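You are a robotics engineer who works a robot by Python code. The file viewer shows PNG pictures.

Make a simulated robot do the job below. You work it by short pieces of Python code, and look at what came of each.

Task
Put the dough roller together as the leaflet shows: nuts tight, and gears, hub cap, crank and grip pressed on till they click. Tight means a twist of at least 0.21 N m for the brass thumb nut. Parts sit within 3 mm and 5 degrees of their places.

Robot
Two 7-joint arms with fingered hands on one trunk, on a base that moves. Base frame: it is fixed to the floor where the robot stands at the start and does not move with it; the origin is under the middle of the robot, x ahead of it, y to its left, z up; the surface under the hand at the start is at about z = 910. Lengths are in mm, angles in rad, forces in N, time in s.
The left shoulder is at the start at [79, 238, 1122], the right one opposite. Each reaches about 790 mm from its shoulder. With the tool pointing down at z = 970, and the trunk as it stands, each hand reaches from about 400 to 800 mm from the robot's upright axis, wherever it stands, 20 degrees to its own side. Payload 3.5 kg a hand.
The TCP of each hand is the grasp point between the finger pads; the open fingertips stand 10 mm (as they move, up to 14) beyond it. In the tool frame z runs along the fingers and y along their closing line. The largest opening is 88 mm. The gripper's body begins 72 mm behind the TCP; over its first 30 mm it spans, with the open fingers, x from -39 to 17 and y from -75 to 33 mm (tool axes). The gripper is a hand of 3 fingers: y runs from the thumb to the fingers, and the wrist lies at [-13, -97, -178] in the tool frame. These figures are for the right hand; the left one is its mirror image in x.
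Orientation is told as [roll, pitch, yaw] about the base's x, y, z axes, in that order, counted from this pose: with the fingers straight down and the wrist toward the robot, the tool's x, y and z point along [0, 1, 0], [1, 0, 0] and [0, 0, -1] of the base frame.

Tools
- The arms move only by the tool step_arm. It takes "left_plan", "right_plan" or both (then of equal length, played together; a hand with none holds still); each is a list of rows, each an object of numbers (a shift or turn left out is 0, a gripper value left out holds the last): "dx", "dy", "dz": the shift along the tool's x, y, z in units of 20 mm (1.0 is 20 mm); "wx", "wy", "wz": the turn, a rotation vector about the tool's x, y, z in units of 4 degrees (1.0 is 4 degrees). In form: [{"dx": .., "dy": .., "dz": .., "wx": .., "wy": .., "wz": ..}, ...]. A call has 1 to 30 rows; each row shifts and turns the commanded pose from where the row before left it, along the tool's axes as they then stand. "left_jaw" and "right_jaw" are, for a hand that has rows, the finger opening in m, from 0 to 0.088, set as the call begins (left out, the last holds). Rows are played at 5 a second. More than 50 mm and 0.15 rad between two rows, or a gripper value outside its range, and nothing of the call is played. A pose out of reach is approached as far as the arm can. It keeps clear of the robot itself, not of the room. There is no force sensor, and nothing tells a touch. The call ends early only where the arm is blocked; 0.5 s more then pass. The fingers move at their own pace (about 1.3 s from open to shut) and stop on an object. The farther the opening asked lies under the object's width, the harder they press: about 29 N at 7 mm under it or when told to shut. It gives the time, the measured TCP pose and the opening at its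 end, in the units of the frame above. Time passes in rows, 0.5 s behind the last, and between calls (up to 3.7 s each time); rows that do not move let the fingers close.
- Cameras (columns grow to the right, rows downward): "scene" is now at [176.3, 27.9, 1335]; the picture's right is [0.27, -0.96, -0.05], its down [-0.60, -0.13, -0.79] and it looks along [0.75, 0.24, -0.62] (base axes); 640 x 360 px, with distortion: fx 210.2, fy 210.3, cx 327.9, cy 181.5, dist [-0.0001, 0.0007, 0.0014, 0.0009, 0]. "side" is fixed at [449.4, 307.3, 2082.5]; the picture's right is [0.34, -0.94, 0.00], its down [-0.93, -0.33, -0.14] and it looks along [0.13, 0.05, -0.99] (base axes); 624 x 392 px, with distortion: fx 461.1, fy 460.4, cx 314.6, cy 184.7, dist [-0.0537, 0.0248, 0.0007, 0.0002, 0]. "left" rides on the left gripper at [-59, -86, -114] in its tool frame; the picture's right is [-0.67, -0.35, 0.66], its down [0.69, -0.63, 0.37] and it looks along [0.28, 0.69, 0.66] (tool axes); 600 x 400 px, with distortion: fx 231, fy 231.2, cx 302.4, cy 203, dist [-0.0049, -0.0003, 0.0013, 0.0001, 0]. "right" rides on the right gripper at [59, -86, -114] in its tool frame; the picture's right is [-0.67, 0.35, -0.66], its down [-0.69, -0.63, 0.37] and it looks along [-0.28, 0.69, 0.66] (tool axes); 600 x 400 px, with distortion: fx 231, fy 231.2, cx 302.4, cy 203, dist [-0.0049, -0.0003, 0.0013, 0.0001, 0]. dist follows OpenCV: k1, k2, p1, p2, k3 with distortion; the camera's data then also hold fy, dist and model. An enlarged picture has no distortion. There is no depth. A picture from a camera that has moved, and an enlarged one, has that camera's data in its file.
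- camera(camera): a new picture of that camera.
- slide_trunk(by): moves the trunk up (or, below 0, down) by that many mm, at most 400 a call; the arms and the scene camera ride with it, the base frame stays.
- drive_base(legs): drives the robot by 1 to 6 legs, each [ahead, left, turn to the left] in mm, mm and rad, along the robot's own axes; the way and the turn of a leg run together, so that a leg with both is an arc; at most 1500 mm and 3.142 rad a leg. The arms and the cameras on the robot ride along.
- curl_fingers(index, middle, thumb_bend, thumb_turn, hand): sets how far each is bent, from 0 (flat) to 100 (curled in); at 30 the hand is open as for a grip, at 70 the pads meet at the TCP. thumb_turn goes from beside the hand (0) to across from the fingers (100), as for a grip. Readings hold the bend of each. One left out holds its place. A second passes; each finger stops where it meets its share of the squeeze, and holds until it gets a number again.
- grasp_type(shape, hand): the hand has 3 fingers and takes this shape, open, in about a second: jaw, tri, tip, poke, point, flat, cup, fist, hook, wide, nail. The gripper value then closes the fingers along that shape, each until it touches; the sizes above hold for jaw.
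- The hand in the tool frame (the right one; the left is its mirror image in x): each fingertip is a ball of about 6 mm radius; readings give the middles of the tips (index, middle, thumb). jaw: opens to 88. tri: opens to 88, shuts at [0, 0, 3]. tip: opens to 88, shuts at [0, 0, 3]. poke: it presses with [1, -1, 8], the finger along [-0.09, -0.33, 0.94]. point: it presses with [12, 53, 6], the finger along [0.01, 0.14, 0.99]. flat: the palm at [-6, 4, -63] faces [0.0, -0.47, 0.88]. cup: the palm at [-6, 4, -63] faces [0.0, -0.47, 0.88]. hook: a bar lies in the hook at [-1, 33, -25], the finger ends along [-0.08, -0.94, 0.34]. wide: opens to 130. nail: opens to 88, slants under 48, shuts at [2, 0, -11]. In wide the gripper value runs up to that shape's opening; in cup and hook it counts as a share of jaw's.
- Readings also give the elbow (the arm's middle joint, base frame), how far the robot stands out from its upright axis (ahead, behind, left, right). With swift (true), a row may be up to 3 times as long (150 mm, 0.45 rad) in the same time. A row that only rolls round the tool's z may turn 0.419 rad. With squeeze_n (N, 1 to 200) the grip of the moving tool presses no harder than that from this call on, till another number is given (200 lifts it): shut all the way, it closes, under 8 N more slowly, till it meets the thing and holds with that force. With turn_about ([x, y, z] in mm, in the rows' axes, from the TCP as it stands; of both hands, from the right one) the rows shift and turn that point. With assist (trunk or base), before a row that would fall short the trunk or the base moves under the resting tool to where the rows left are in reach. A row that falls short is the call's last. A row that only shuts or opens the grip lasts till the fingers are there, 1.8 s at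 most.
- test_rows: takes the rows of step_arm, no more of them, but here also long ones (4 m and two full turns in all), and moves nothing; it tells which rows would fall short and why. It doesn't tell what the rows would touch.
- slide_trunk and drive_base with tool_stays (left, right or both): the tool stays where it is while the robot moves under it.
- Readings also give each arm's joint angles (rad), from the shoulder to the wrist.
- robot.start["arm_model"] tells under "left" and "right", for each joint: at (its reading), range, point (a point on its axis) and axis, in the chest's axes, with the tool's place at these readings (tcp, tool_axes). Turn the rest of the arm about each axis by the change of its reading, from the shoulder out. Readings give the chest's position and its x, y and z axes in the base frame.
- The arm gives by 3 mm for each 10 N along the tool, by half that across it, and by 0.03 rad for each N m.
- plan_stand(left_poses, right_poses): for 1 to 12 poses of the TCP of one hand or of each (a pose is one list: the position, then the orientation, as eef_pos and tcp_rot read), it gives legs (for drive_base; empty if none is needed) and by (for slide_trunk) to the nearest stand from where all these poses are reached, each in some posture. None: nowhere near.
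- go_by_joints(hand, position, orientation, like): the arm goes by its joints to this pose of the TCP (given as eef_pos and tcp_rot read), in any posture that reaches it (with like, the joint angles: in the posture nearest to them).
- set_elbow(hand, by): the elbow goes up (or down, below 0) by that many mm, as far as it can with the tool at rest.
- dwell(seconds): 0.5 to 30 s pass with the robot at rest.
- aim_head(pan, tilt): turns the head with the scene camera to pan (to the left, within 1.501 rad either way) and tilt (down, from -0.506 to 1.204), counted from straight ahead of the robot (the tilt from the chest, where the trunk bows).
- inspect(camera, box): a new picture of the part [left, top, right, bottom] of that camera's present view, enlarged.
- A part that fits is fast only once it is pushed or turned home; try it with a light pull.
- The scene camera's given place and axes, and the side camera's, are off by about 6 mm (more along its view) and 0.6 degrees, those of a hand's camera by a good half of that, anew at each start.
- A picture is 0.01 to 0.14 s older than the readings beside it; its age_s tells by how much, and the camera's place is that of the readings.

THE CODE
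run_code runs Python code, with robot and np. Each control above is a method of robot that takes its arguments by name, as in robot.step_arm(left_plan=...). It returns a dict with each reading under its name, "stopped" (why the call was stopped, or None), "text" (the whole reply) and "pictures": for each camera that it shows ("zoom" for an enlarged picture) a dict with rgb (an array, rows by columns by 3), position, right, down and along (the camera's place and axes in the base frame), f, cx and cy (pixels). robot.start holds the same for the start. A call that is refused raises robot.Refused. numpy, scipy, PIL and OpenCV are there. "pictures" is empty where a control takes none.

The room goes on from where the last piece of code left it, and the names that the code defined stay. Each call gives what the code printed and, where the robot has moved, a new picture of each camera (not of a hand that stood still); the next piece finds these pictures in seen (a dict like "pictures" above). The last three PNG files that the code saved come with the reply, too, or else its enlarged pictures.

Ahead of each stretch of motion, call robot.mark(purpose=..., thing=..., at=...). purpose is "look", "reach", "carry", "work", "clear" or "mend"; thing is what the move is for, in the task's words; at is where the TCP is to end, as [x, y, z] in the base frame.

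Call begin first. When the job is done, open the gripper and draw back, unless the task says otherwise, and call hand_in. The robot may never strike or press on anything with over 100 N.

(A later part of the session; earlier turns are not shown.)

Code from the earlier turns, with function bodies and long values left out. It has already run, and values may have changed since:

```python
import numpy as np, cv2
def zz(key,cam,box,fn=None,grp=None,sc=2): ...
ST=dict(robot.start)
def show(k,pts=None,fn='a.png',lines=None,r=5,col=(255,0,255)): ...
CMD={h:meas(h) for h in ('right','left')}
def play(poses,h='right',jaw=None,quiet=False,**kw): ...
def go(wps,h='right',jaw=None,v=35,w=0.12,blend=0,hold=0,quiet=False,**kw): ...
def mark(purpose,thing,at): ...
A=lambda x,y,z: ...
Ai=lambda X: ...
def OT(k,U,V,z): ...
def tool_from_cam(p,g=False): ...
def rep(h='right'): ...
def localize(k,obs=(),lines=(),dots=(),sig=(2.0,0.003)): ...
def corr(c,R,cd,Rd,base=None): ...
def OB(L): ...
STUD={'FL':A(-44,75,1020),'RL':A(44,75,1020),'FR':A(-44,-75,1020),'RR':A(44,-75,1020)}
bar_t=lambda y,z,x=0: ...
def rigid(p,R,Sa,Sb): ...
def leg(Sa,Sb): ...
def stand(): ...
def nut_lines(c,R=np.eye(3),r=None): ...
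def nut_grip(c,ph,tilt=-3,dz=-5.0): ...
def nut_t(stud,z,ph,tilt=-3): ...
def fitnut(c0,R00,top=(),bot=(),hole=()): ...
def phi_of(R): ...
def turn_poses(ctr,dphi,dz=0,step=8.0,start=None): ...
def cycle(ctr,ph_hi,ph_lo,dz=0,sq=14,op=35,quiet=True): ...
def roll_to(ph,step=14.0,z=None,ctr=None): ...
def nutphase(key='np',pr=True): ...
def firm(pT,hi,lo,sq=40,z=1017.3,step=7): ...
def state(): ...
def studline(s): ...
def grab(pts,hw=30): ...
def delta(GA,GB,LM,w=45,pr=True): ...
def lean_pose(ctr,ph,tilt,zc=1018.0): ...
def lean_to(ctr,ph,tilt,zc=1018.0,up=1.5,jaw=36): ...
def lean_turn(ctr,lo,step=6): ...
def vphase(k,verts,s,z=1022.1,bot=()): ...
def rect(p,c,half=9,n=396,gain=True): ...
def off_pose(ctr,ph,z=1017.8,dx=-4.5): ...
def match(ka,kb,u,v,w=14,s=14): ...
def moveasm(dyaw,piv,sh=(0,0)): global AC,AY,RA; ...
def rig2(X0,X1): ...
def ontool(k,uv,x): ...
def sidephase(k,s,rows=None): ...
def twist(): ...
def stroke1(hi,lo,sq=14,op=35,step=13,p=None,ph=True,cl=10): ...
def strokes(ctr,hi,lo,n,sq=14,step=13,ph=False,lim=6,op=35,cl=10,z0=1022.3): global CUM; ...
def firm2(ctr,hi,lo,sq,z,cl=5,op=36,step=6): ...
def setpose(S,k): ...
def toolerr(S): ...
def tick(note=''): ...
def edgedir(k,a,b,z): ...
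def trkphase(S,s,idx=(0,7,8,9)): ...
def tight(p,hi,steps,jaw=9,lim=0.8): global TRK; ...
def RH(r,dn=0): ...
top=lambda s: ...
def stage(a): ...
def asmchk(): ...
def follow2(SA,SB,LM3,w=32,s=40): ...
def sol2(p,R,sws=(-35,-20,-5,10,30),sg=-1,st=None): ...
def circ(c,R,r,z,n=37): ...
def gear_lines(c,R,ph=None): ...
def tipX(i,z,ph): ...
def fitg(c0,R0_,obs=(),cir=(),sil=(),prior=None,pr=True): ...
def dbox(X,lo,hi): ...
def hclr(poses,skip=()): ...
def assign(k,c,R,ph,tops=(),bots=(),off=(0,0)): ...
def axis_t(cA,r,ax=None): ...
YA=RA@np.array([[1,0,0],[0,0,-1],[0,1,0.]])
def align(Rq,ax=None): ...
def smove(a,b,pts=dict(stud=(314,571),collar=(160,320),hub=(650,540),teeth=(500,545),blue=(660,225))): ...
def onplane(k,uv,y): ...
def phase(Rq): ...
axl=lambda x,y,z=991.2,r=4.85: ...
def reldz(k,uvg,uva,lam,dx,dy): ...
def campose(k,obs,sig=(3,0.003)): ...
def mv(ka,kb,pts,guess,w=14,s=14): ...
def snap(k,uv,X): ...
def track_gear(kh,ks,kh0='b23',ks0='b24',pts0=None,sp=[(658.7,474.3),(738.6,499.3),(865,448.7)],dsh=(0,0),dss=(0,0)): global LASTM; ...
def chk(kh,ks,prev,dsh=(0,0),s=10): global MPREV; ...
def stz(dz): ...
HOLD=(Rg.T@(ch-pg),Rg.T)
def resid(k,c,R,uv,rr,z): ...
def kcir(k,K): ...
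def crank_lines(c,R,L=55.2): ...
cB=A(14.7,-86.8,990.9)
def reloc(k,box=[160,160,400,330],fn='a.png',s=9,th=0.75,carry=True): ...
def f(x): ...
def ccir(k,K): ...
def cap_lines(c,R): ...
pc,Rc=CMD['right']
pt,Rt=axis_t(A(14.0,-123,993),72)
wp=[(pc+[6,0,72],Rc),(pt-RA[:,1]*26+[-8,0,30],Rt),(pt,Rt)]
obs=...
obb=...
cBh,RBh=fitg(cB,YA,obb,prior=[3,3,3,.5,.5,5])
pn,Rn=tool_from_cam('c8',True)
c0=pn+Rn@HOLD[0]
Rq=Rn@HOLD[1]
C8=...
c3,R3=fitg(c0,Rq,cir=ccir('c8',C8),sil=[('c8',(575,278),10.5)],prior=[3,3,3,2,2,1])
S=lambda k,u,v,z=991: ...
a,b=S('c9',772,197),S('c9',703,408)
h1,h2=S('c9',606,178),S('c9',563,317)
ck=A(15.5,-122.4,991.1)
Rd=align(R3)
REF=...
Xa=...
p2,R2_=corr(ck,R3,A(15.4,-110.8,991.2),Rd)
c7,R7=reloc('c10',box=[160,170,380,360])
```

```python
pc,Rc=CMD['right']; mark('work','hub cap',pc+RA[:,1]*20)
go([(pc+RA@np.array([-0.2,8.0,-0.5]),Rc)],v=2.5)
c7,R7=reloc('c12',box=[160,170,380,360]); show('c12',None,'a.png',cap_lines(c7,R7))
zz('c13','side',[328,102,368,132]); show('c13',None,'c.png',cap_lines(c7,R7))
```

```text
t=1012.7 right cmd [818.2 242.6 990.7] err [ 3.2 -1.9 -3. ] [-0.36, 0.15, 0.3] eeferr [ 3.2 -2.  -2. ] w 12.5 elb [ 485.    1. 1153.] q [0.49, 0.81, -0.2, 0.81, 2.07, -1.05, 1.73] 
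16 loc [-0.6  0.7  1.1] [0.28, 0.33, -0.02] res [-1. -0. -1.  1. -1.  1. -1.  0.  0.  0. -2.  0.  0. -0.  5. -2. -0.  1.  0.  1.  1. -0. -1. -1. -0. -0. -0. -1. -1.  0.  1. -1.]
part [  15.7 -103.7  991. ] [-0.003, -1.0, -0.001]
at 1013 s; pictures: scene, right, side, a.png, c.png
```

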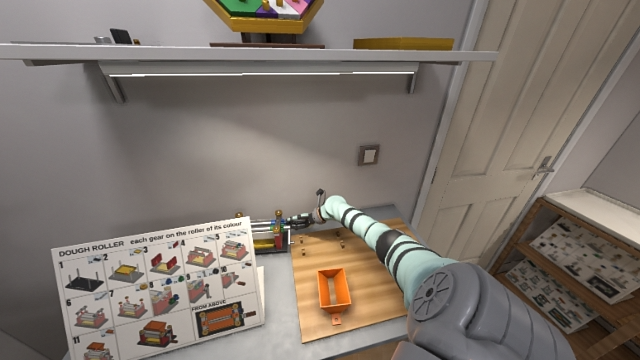

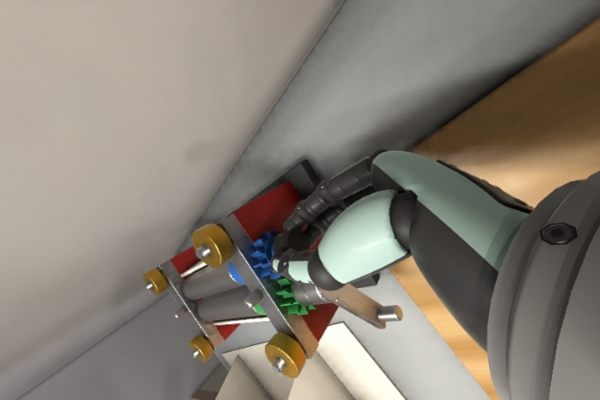

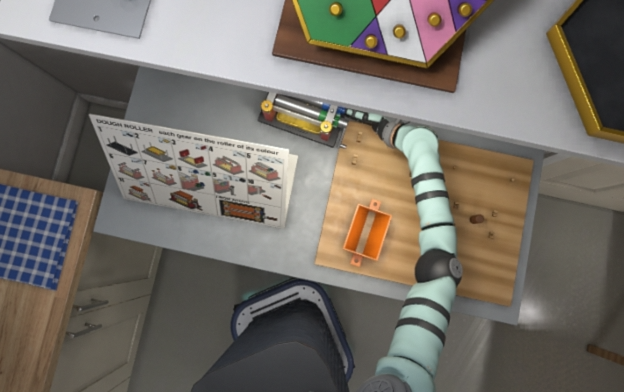

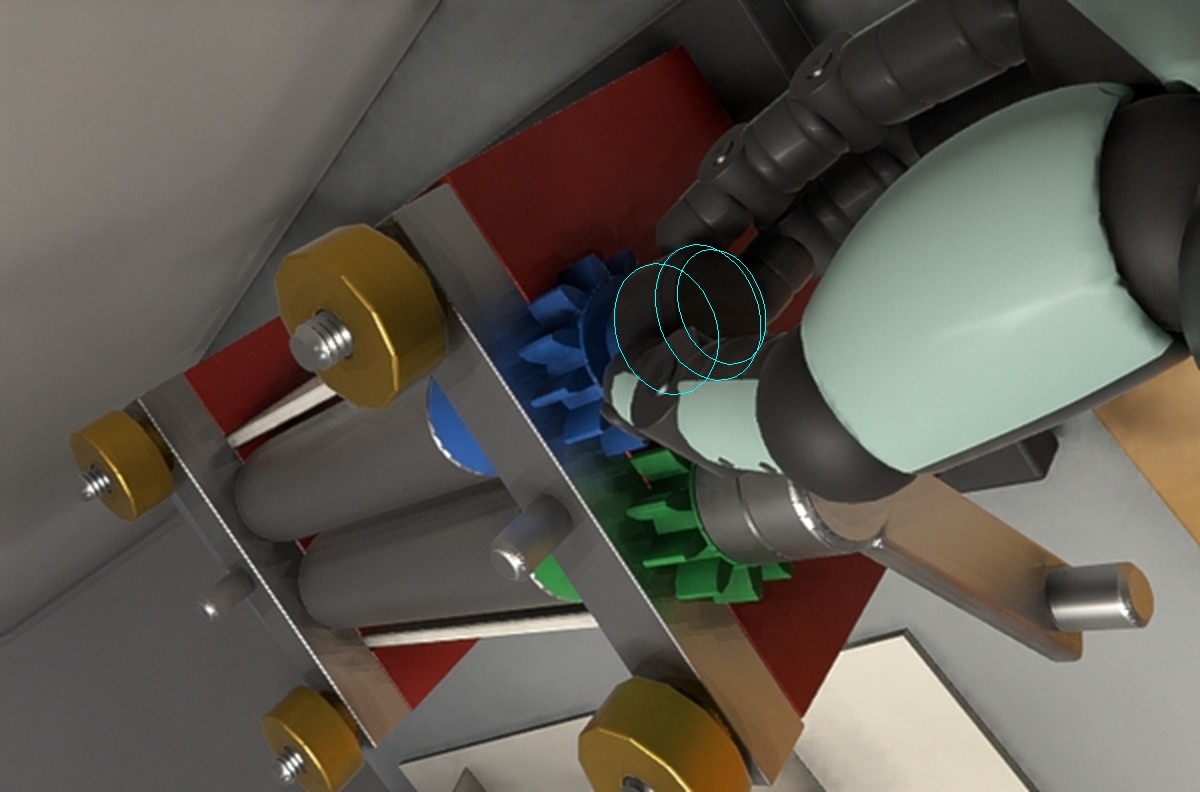

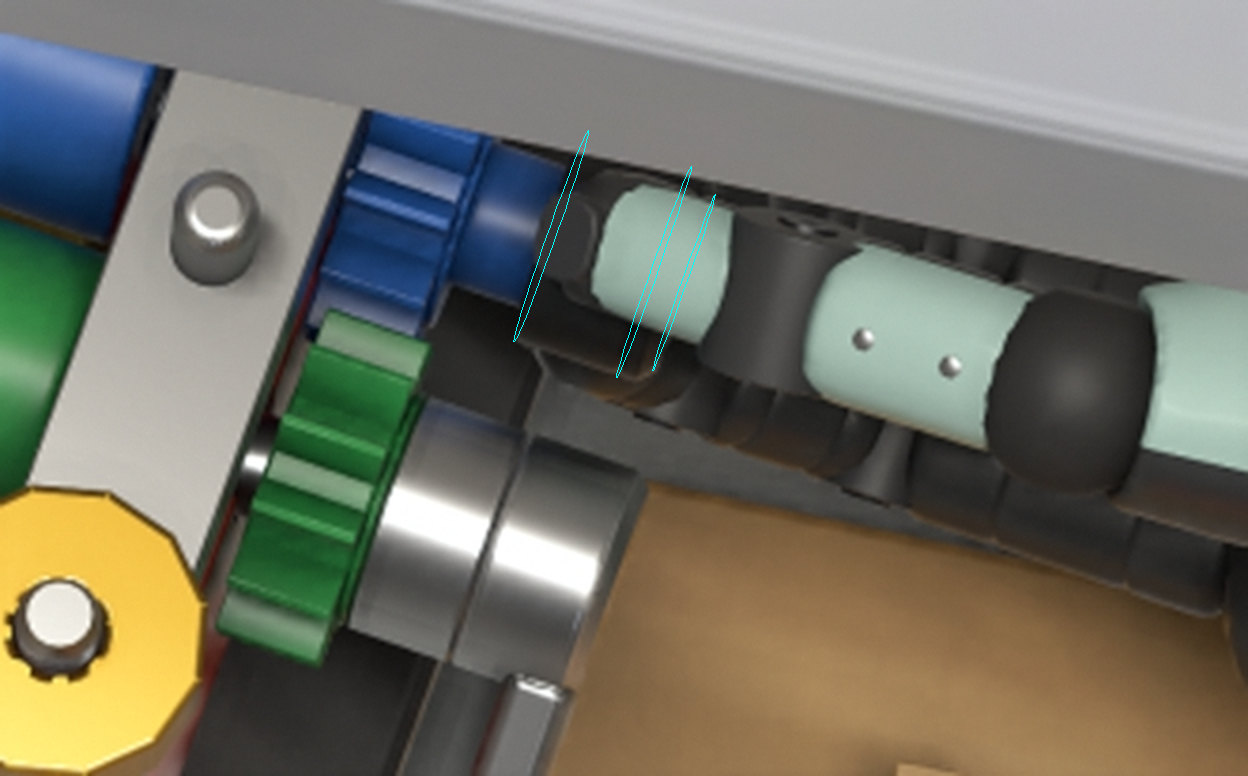

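```python
pc,Rc=CMD['right']
go([(pc+RA@np.array([-0.3,8.5,0.2]),Rc)],v=2.5)
c7,R7=reloc('c14',box=[160,170,380,360]); show('c14',None,'a.png',cap_lines(c7,R7))
zz('c15','side',[328,102,368,132]); show('c15',None,'c.png',cap_lines(c7,R7))
```

```text
t=1014.0 right cmd [819.1 251.1 990.9] err [ 4.1 -4.2 -1.9] [-0.42, 0.07, 0.28] eeferr [ 1.6 -4.7 -2.7] w 12.6 elb [ 487.    5. 1156.] q [0.5, 0.8, -0.21, 0.81, 2.05, -1.04, 1.74] 
16 loc [-1.2  0.8 -0.3] [0.36, 0.43, 0.02] res [-0. -1. -2.  1. -1.  1. -2.  1.  0.  1. -3.  1.  0. -0.  7. -2.  1.  1. -1.  1.  2.  0. -1. -1.  0. -1. -0. -1.  0. -0.  0. -1.]
part [ 15.8 -97.1 991.1] [-0.003, -1.0, -0.001]
at 1014 s; pictures: scene, right, side, a.png, c.png
```

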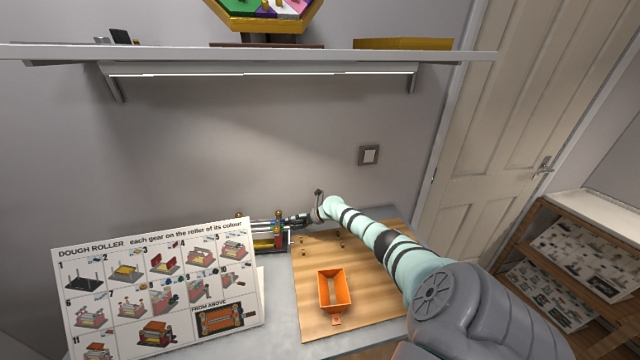

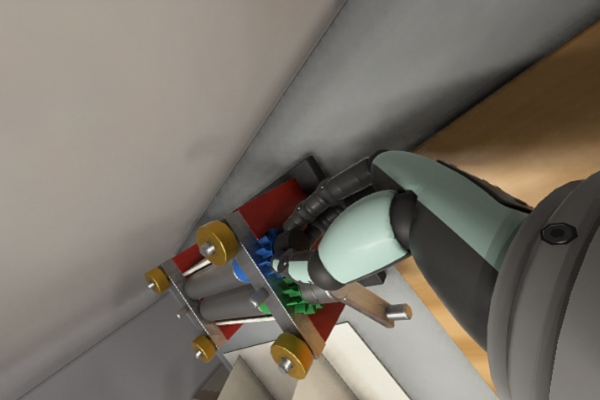

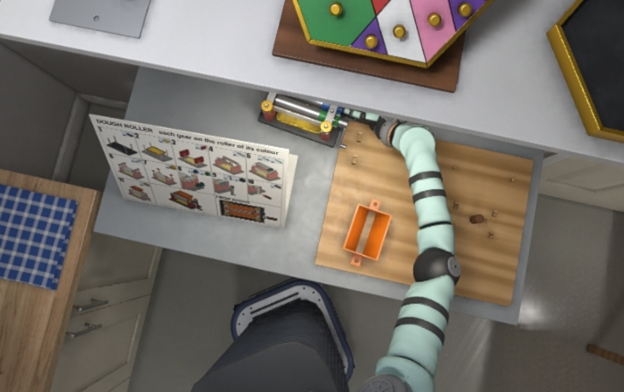

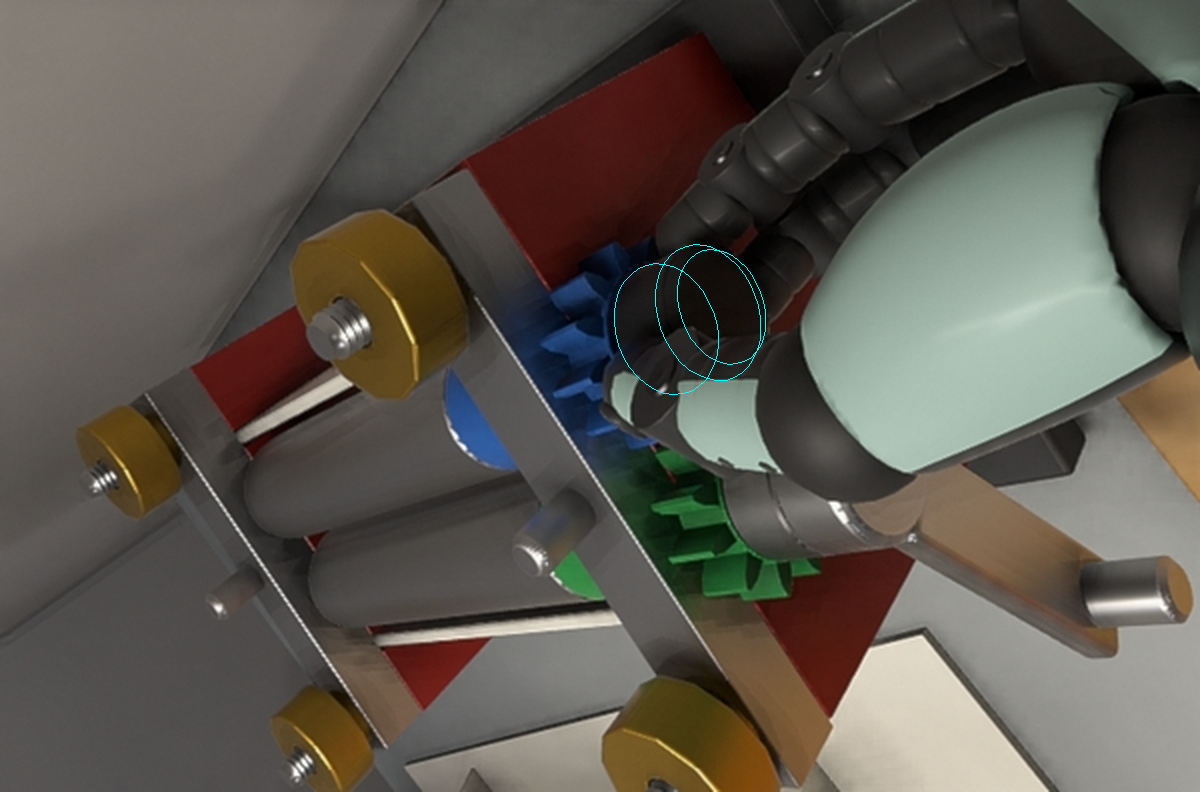

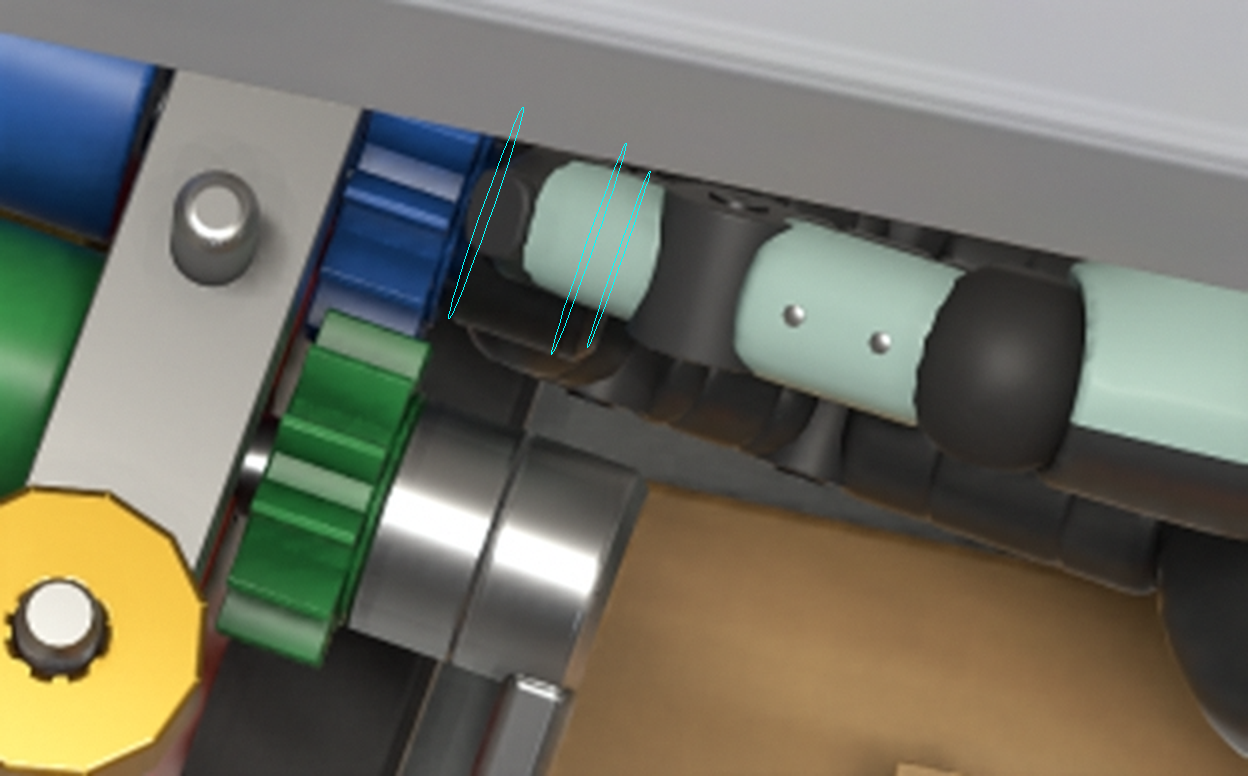

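```python
pc,Rc=CMD['right']
go([(pc+RA@np.array([-0.3,4.5,0]),Rc)],v=1.6,squeeze_n=12)
c7,R7=reloc('c16',box=[160,170,380,360]); show('c16',None,'a.png',cap_lines(c7,R7))
zz('c17','side',[328,102,368,132],'c.png')
SC=dict(stud=(58,612),bcollar=(130,150),btooth=(365,160),cap=(585,350),thumb=(794,314))
def smv(a,b,S_,g={}):
    m=mv(a,b,list(S_.values()),[np.array(v)+g.get(n,(0,0)) for n,v in S_.items()],w=10,s=12)
    print({n:((Ai(OT(b,*y[0],991))-Ai(OT(a,*x,991)))[:2].round(2).tolist(),y[1]) for (n,x),y in zip(S_.items(),m)}); return {n:y[0] for n,y in zip(S_,m)}
SC=smv('c15','c17',SC); print(ST['right_fingertips'])
```

```text
t=1014.9 right cmd [819.4 255.6 990.9] err [ 2.  -8.1 -2.5] [-0.34, 0.06, 0.23] eeferr [ 0.9 -7.4 -1.6] w 12.3 elb [ 486.    9. 1160.] q [0.51, 0.79, -0.21, 0.8, 2.05, -1.04, 1.74] 
16 loc [0.6 1.4 0.2] [0.28, 0.38, -0.01] res [-1. -0. -1.  1. -1.  0. -3.  1.  1.  1. -3.  2. -0. -0.  6. -2. -0.  0. -0.  1.  3.  0. -0. -1. -0. -2. -0. -1.  0.  0.  0. -0.]
part [ 15.8 -96.  990.8] [-0.004, -1.0, -0.001]
{'stud': ([-0.04, -0.02], 0.93), 'bcollar': ([-0.45, 0.03], 1.0), 'btooth': ([0.03, 0.04], 0.97), 'cap': ([0.13, 0.3], 0.95), 'thumb': ([0.21, 1.28], 0.99)}
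[[6.5, 10.0, 2.8], [-8.7, 10.6, 2.9], [0.8, -15.0, 3.5]]
at 1015 s; pictures: scene, side, a.png, c.png
```

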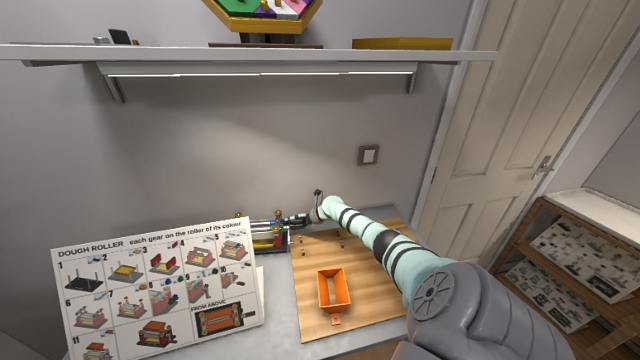

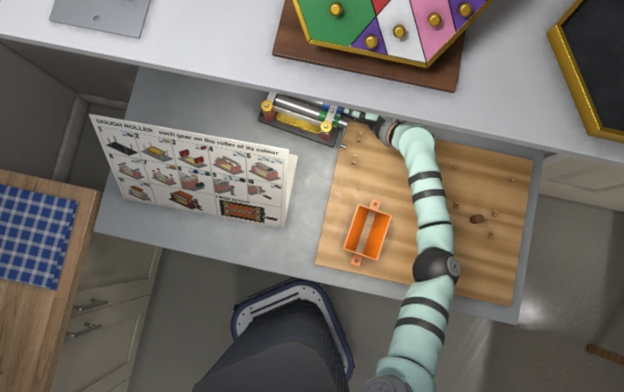

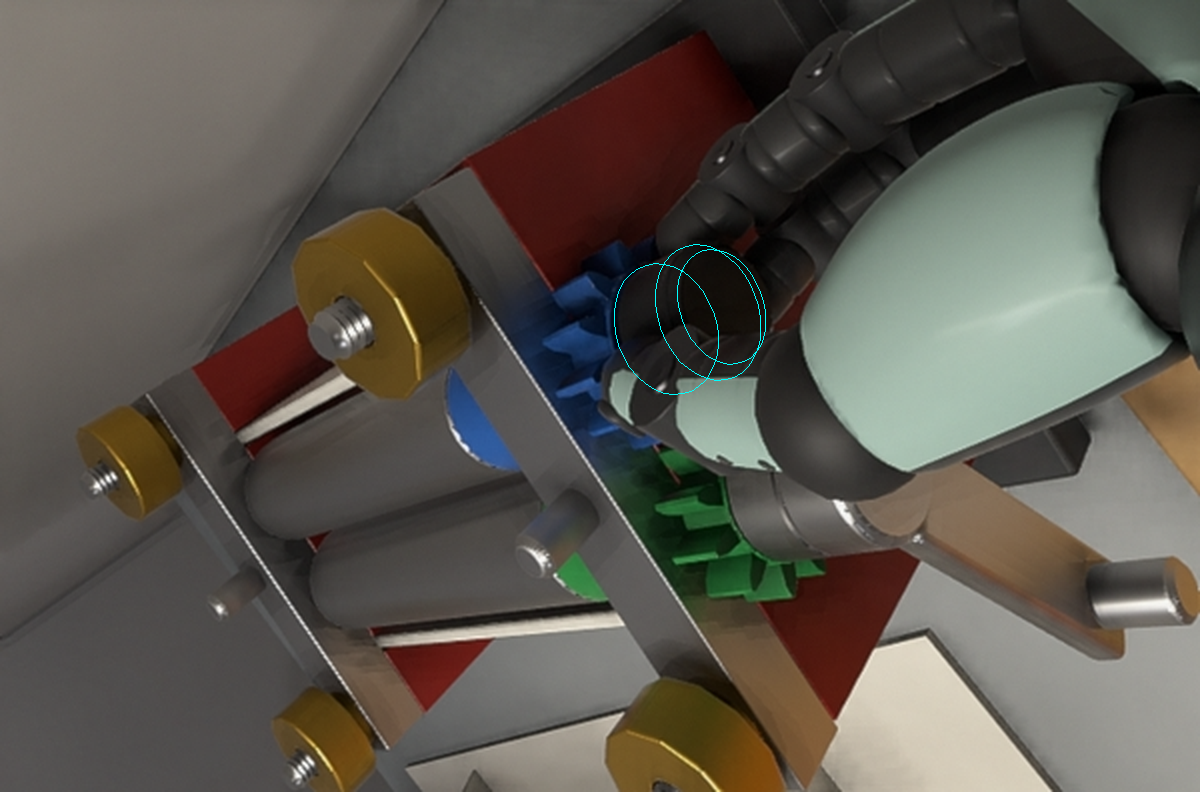

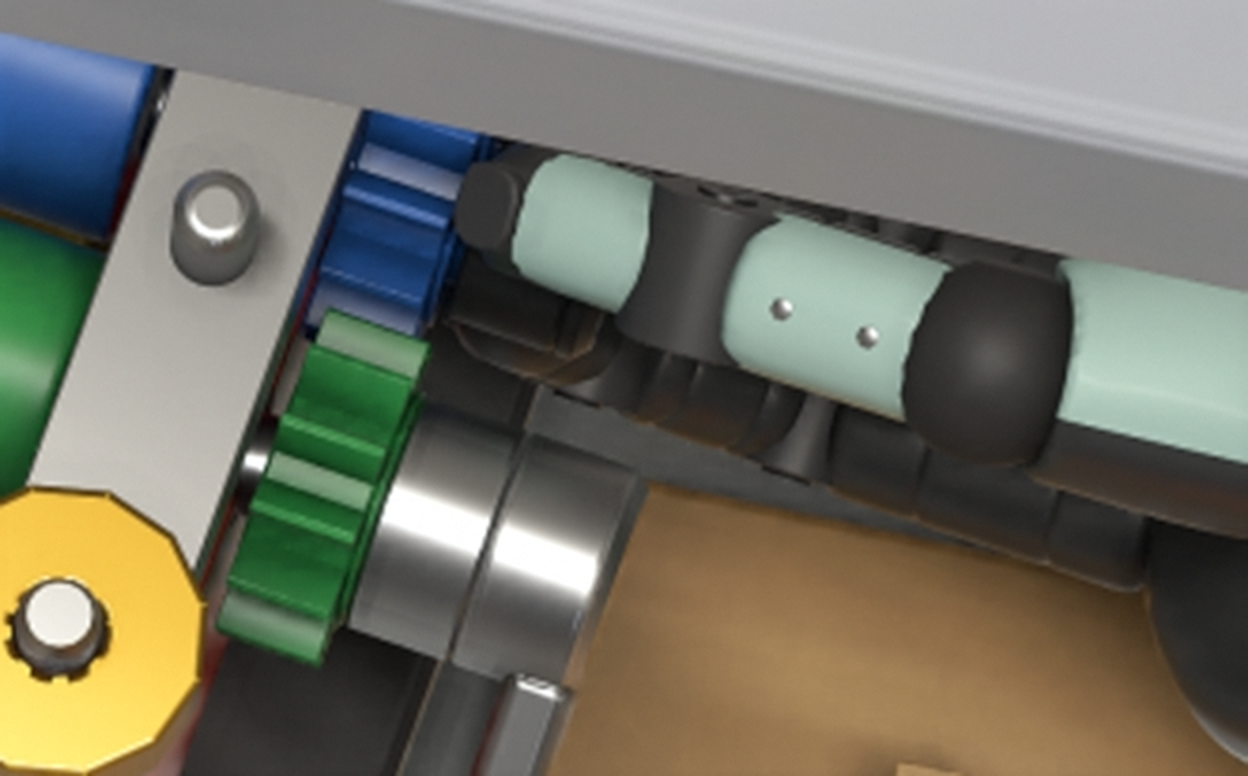

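```python
pc,Rc=CMD['right']
go([(pc+RA@np.array([0,-12.0,0]),Rc)],v=3)
zz('c18','right',[235,205,335,285],'a.png'); zz('c19','side',[328,102,368,132],'c.png')
SC2=smv('c17','c19',SC,dict(bcollar=(18,6),btooth=(18,6),cap=(30,10),thumb=(40,14))); print(ST['right_fingertips'])
```

```text
t=1016.2 right cmd [817.8 243.7 990.9] err [ 3.  -1.5 -2.8] [-0.37, 0.07, 0.29] eeferr [ 1.2 -2.  -1.9] w 11.7 elb [ 484.    4. 1155.] q [0.49, 0.81, -0.2, 0.82, 2.06, -1.04, 1.74] 
{'stud': ([-0.04, -0.03], 0.92), 'bcollar': ([0.06, 0.05], 1.0), 'btooth': ([-0.07, -0.0], 0.99), 'cap': ([-1.34, -3.7], 0.93), 'thumb': ([-0.9, -5.77], 0.97)}
[[6.5, 10.0, 2.8], [-8.9, 9.9, 4.4], [0.8, -15.0, 3.5]]
at 1016 s; pictures: scene, right, side, a.png, c.png
```

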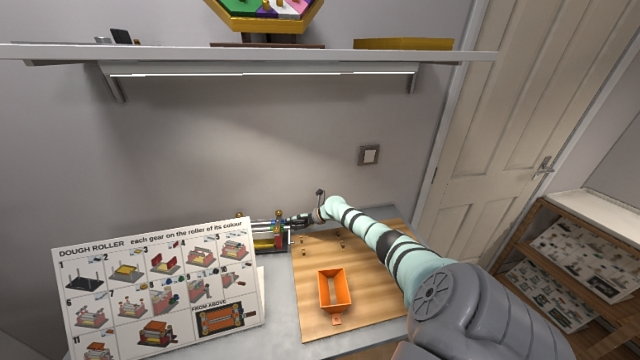

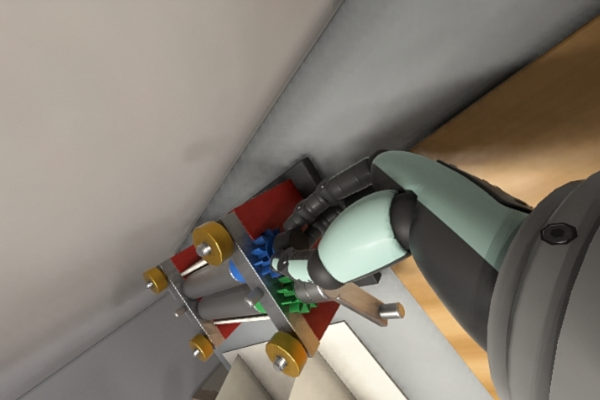

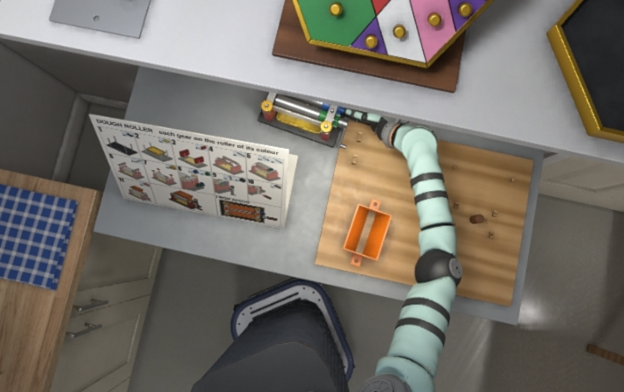

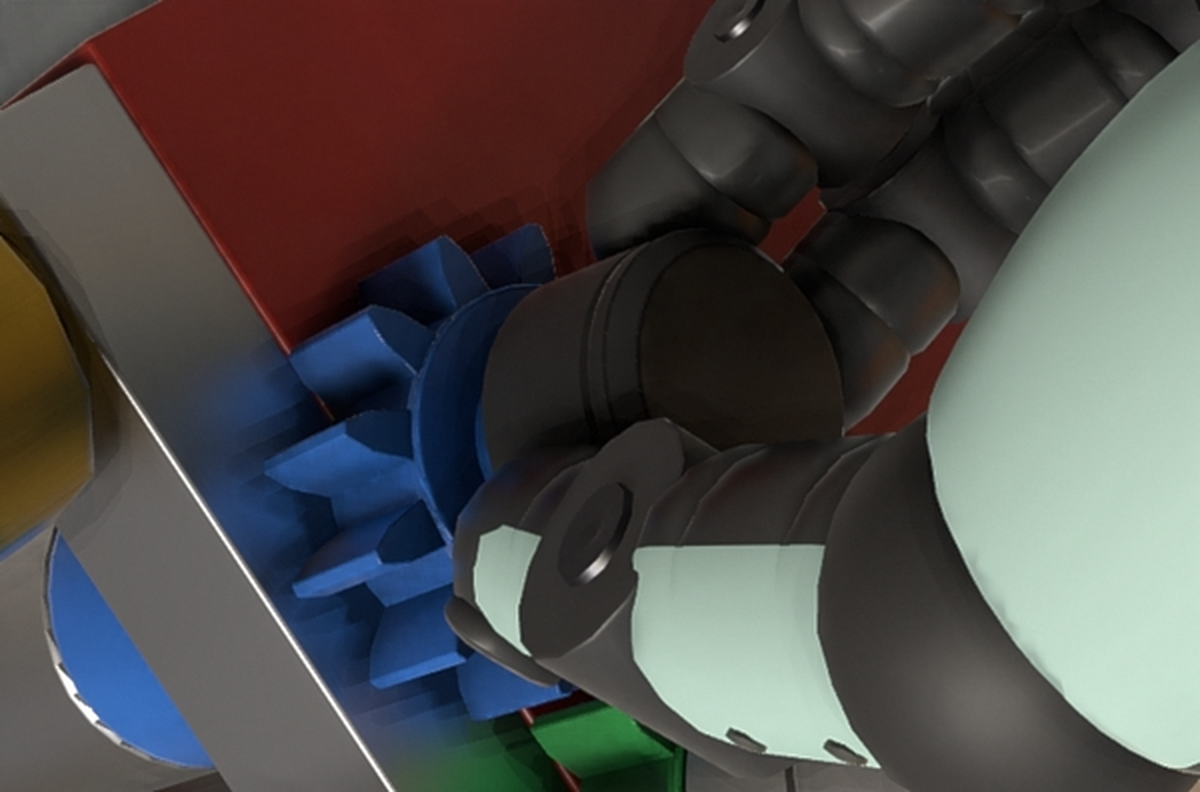

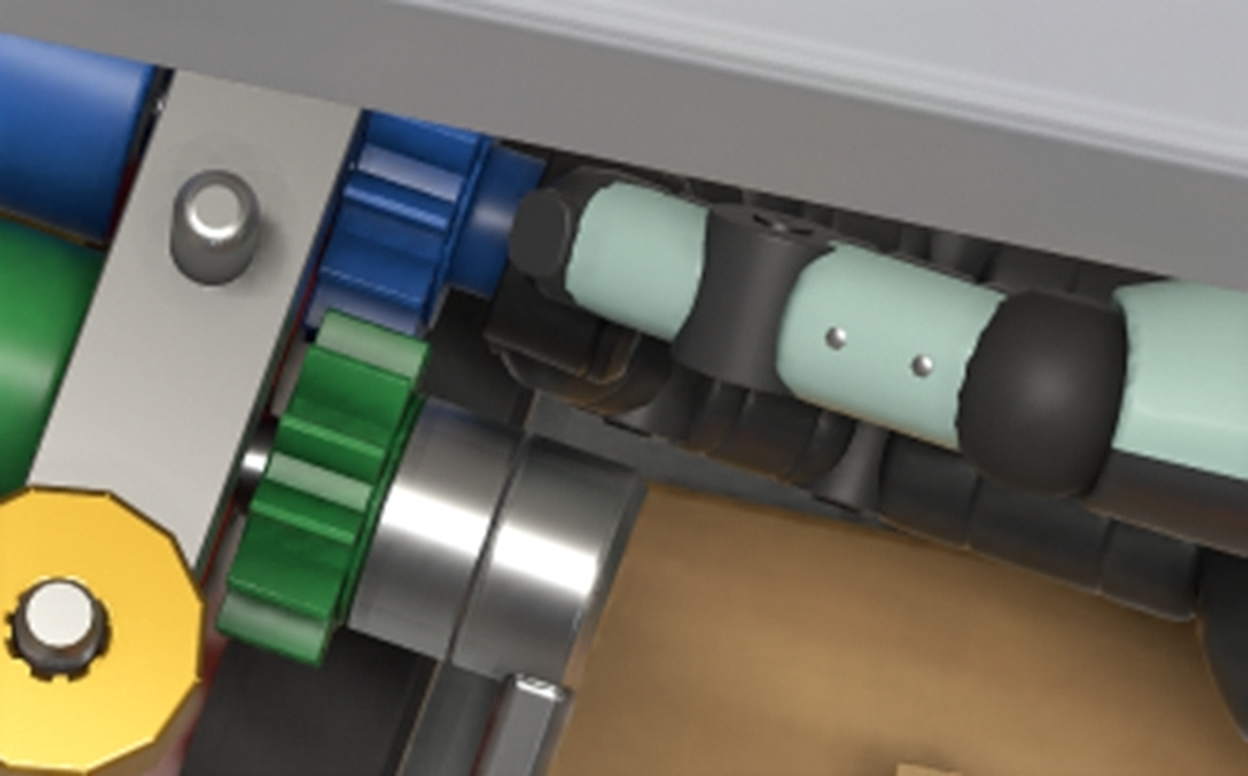

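```python
pc,Rc=CMD['right']; mark('mend','hub cap',pc+RA[:,1]*6)
go([(pc+RA@np.array([0,-8.0,0.2]),Rc)],v=3)
c7,R7=reloc('c20',box=[160,170,380,360]); show('c20',None,'a.png',cap_lines(c7,R7))
zz('c21','side',[328,102,368,132]); show('c21',None,'c.png',cap_lines(c7,R7))
```

```text
t=1017.4 right cmd [816.7 235.8 991.1] err [ 2.4 -3.5 -1. ] [-0.31, 0.07, 0.22] eeferr [ 1.  -3.3 -1.2] w 11.6 elb [ 481.   -4. 1157.] q [0.47, 0.82, -0.19, 0.83, 2.07, -1.05, 1.74] 
16 loc [-0.6  1.6 -0.6] [0.26, 0.32, 0.03] res [-1. -1. -0. -0. -1.  0. -1.  0.  0.  1. -1.  0. -0. -0.  4. -2.  1.  2.  0.  2.  1. -0. -0. -1. -1. -1. -1. -0. -0.  0.  0.  0.]
part [  14.5 -111.5  991.6] [-0.003, -1.0, -0.002]
at 1017 s; pictures: scene, right, side, a.png, c.png
```

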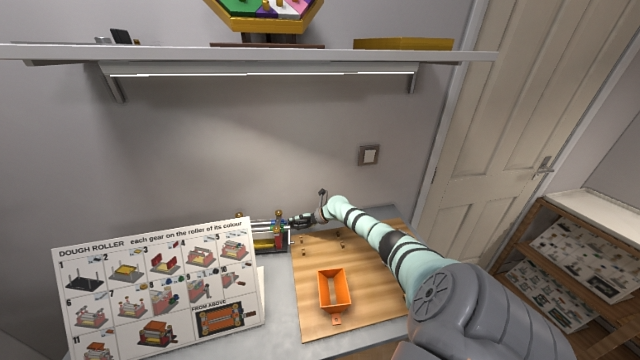

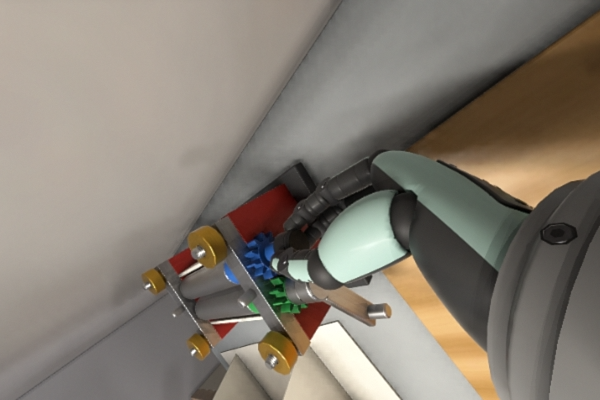

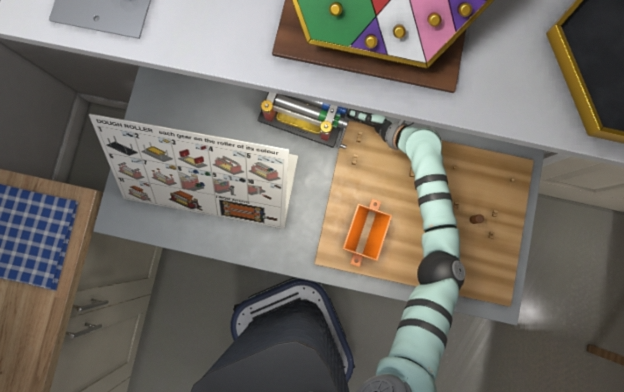

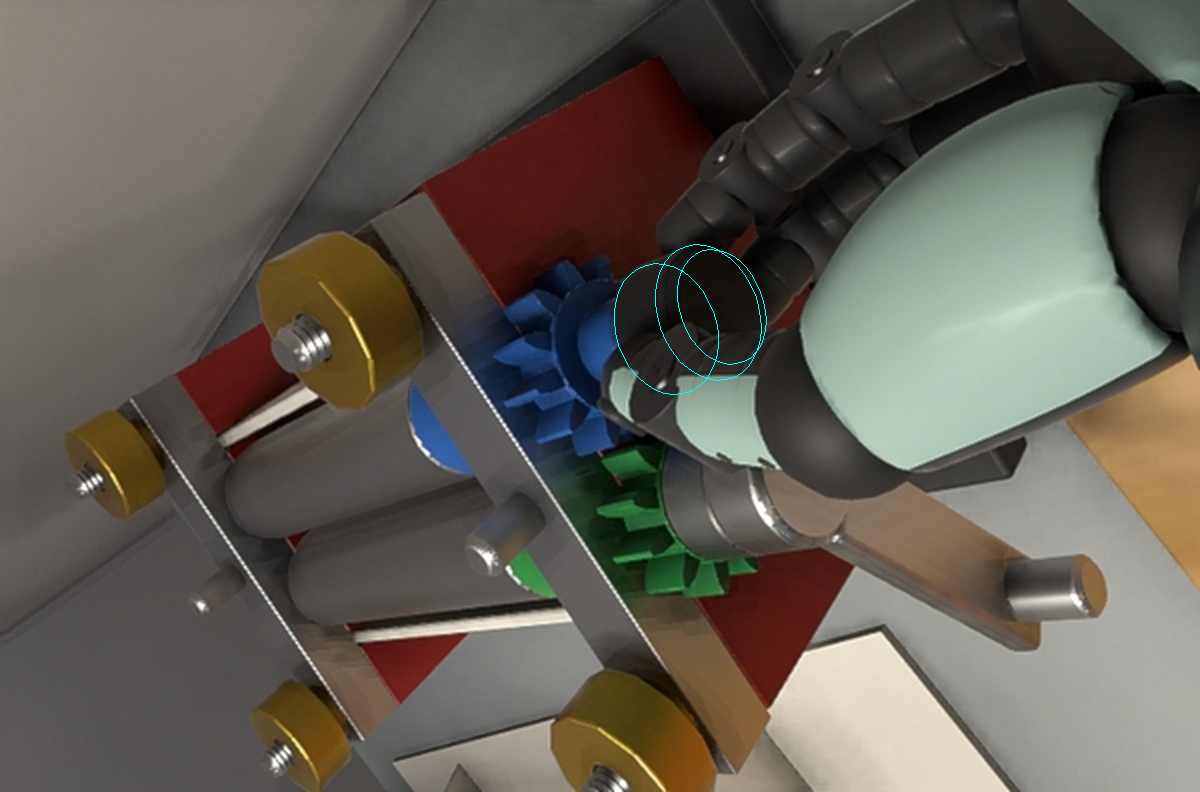

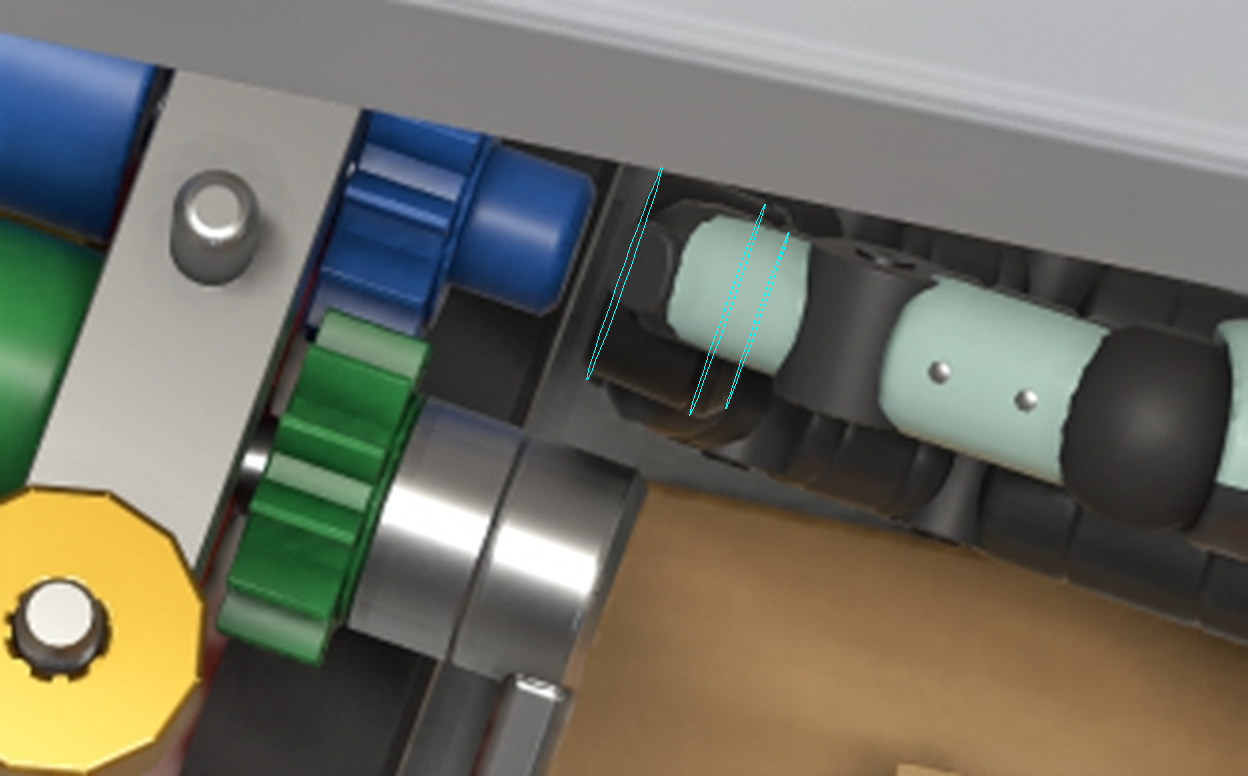

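```python
pc,Rc=CMD['right']
go([(pc+RA@np.array([0.8,3.0,-0.3]),Rc),(pc+RA@np.array([0.6,14.0,-0.3]),Rc)],v=2.6)
c7,R7=reloc('c22',box=[160,170,380,360]); show('c22',None,'a.png',cap_lines(c7,R7))
zz('c23','side',[328,102,368,132]); show('c23',None,'c.png',cap_lines(c7,R7))
```

```text
t=1019.1 right cmd [819.1 249.6 990.8] err [ 2.1 -1.8 -1.1] [-0.29, 0.05, 0.2] eeferr [ 0.9 -3.3 -1.2] w 11.6 elb [ 485.    4. 1157.] q [0.5, 0.8, -0.2, 0.81, 2.05, -1.04, 1.74] 
16 loc [ 0.5  0.3 -0.3] [0.19, 0.31, 0.12] res [-2.  0. -0.  1. -1.  0. -3.  0.  0.  0. -3.  1. -0. -0.  6. -2.  1.  2.  0.  1.  2. -0. -0. -2. -1. -1. -0. -0.  1.  0. -0. -0.]
part [ 15.5 -97.2 991.4] [-0.002, -1.0, -0.001]
at 1019 s; pictures: scene, right, side, a.png, c.png
```

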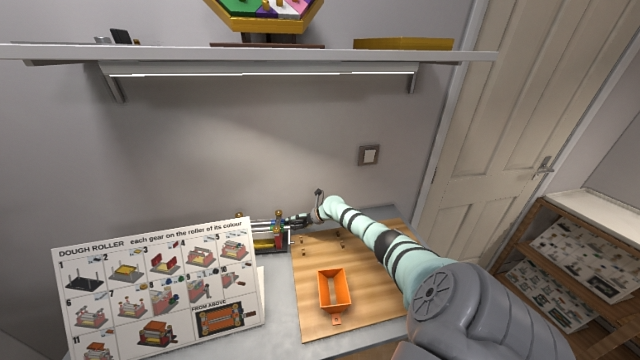

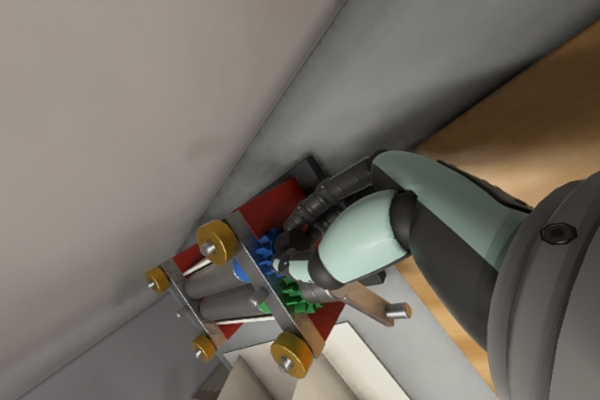

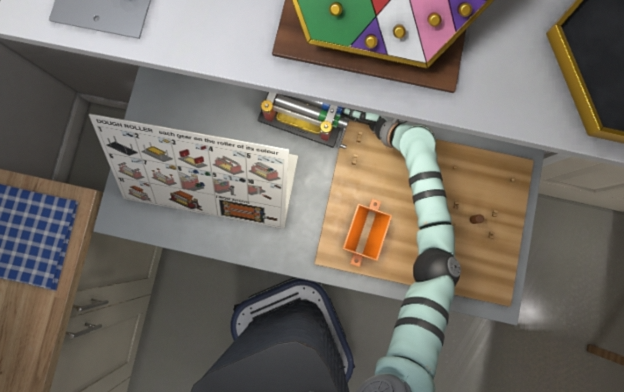

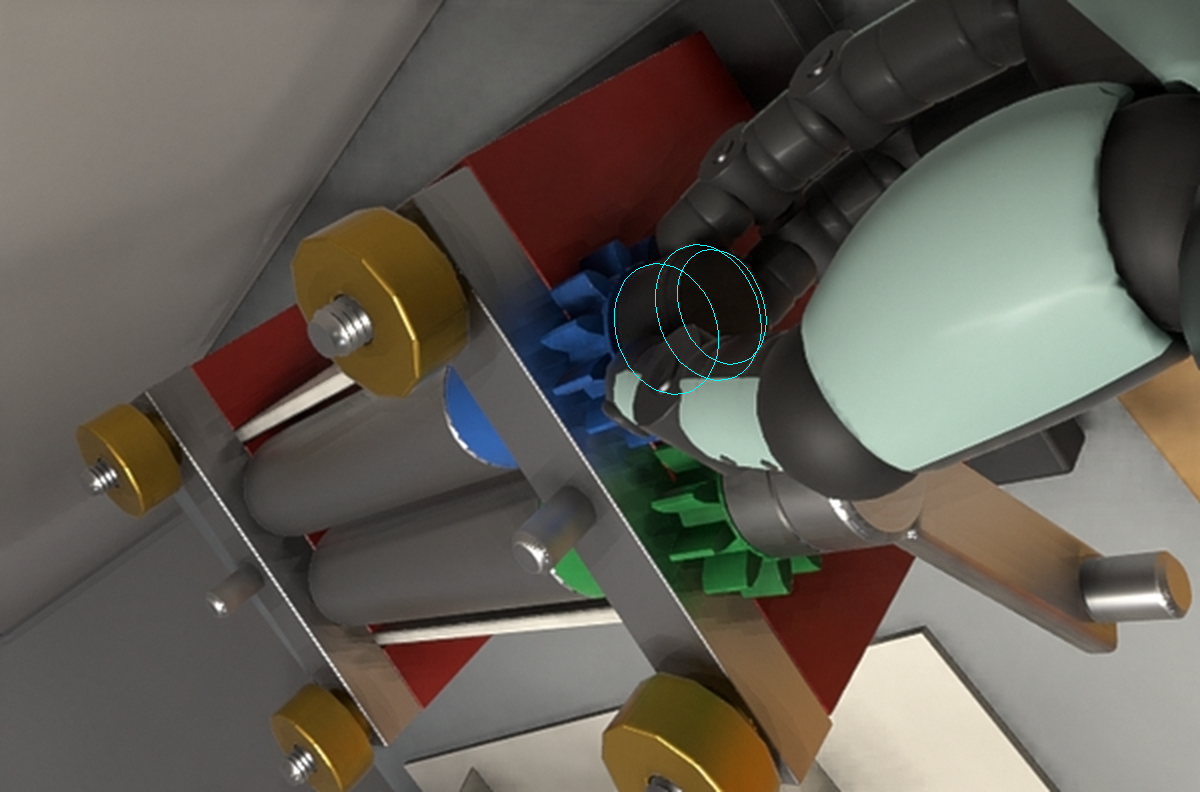

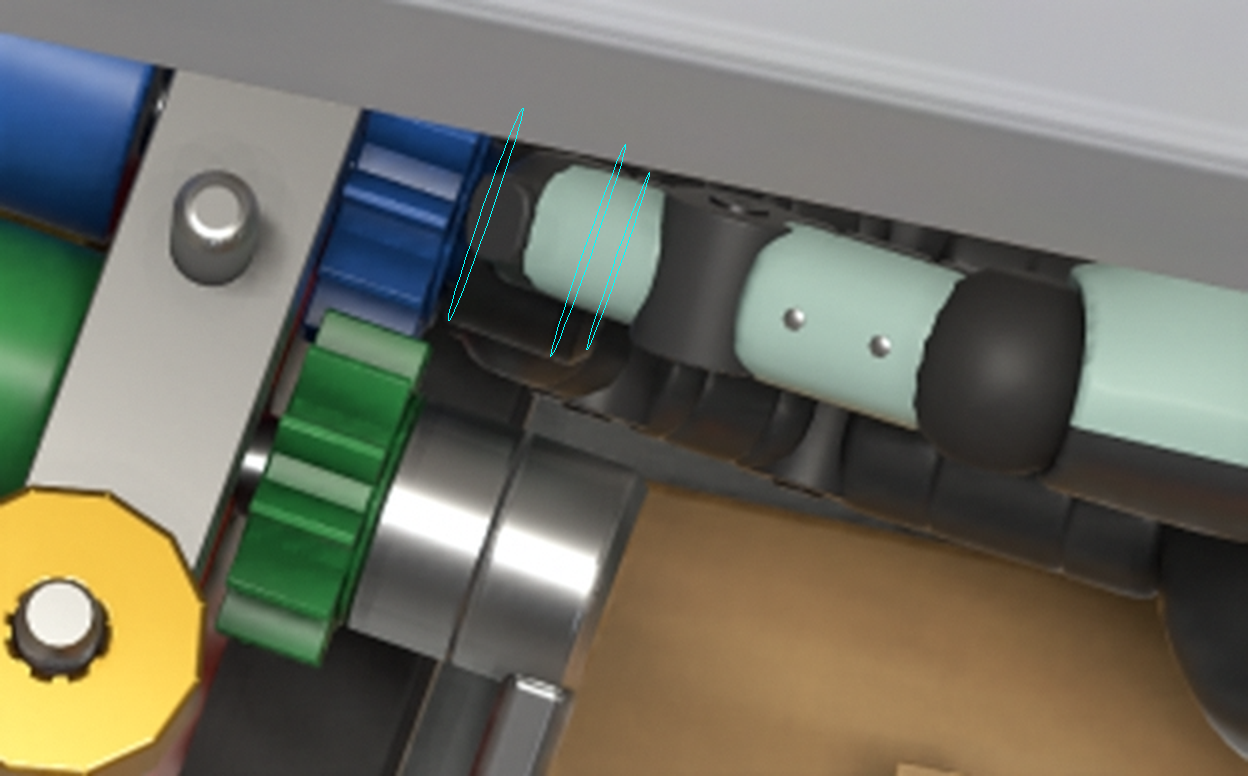

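```python
pc,Rc=CMD['right']; p1=pc+RA@np.array([0.2,-3.6,0])
play([(pc,Rc),(pc,Rc),(p1,Rc),(p1,Rc)],jaw=25,quiet=True)
zz('c24','right',[235,205,335,285],'b.png'); rep()
play([CMD['right']],jaw=4,squeeze_n=16); print(ST['right_fingertips'])
zz('c25','right',[235,205,335,285],'a.png'); zz('c26','side',[328,102,368,132],'c.png')
```

```text
t=1020.8 right cmd [818.9 246.  990.8] err [ 0.8 -1.8 -0.6] [-0.31, 0.2, 0.28] eeferr [ 2.  -2.1 -1.7] w 24.2 elb [ 484.    1. 1157.] q [0.49, 0.8, -0.2, 0.82, 2.06, -1.04, 1.74] 
t=1022.1 right cmd [818.9 246.  990.8] err [ 0.9 -1.4 -0.1] [-0.3, 0.17, 0.3] eeferr [ 1.9 -1.7 -1.3] w 12.0 elb [ 484.    1. 1157.] q [0.49, 0.8, -0.2, 0.82, 2.06, -1.04, 1.74] 
[[4.7, 12.2, 3.3], [-10.2, 12.7, 3.1], [0.9, -13.0, 2.1]]
at 1022 s; pictures: scene, side, b.png, a.png, c.png
```

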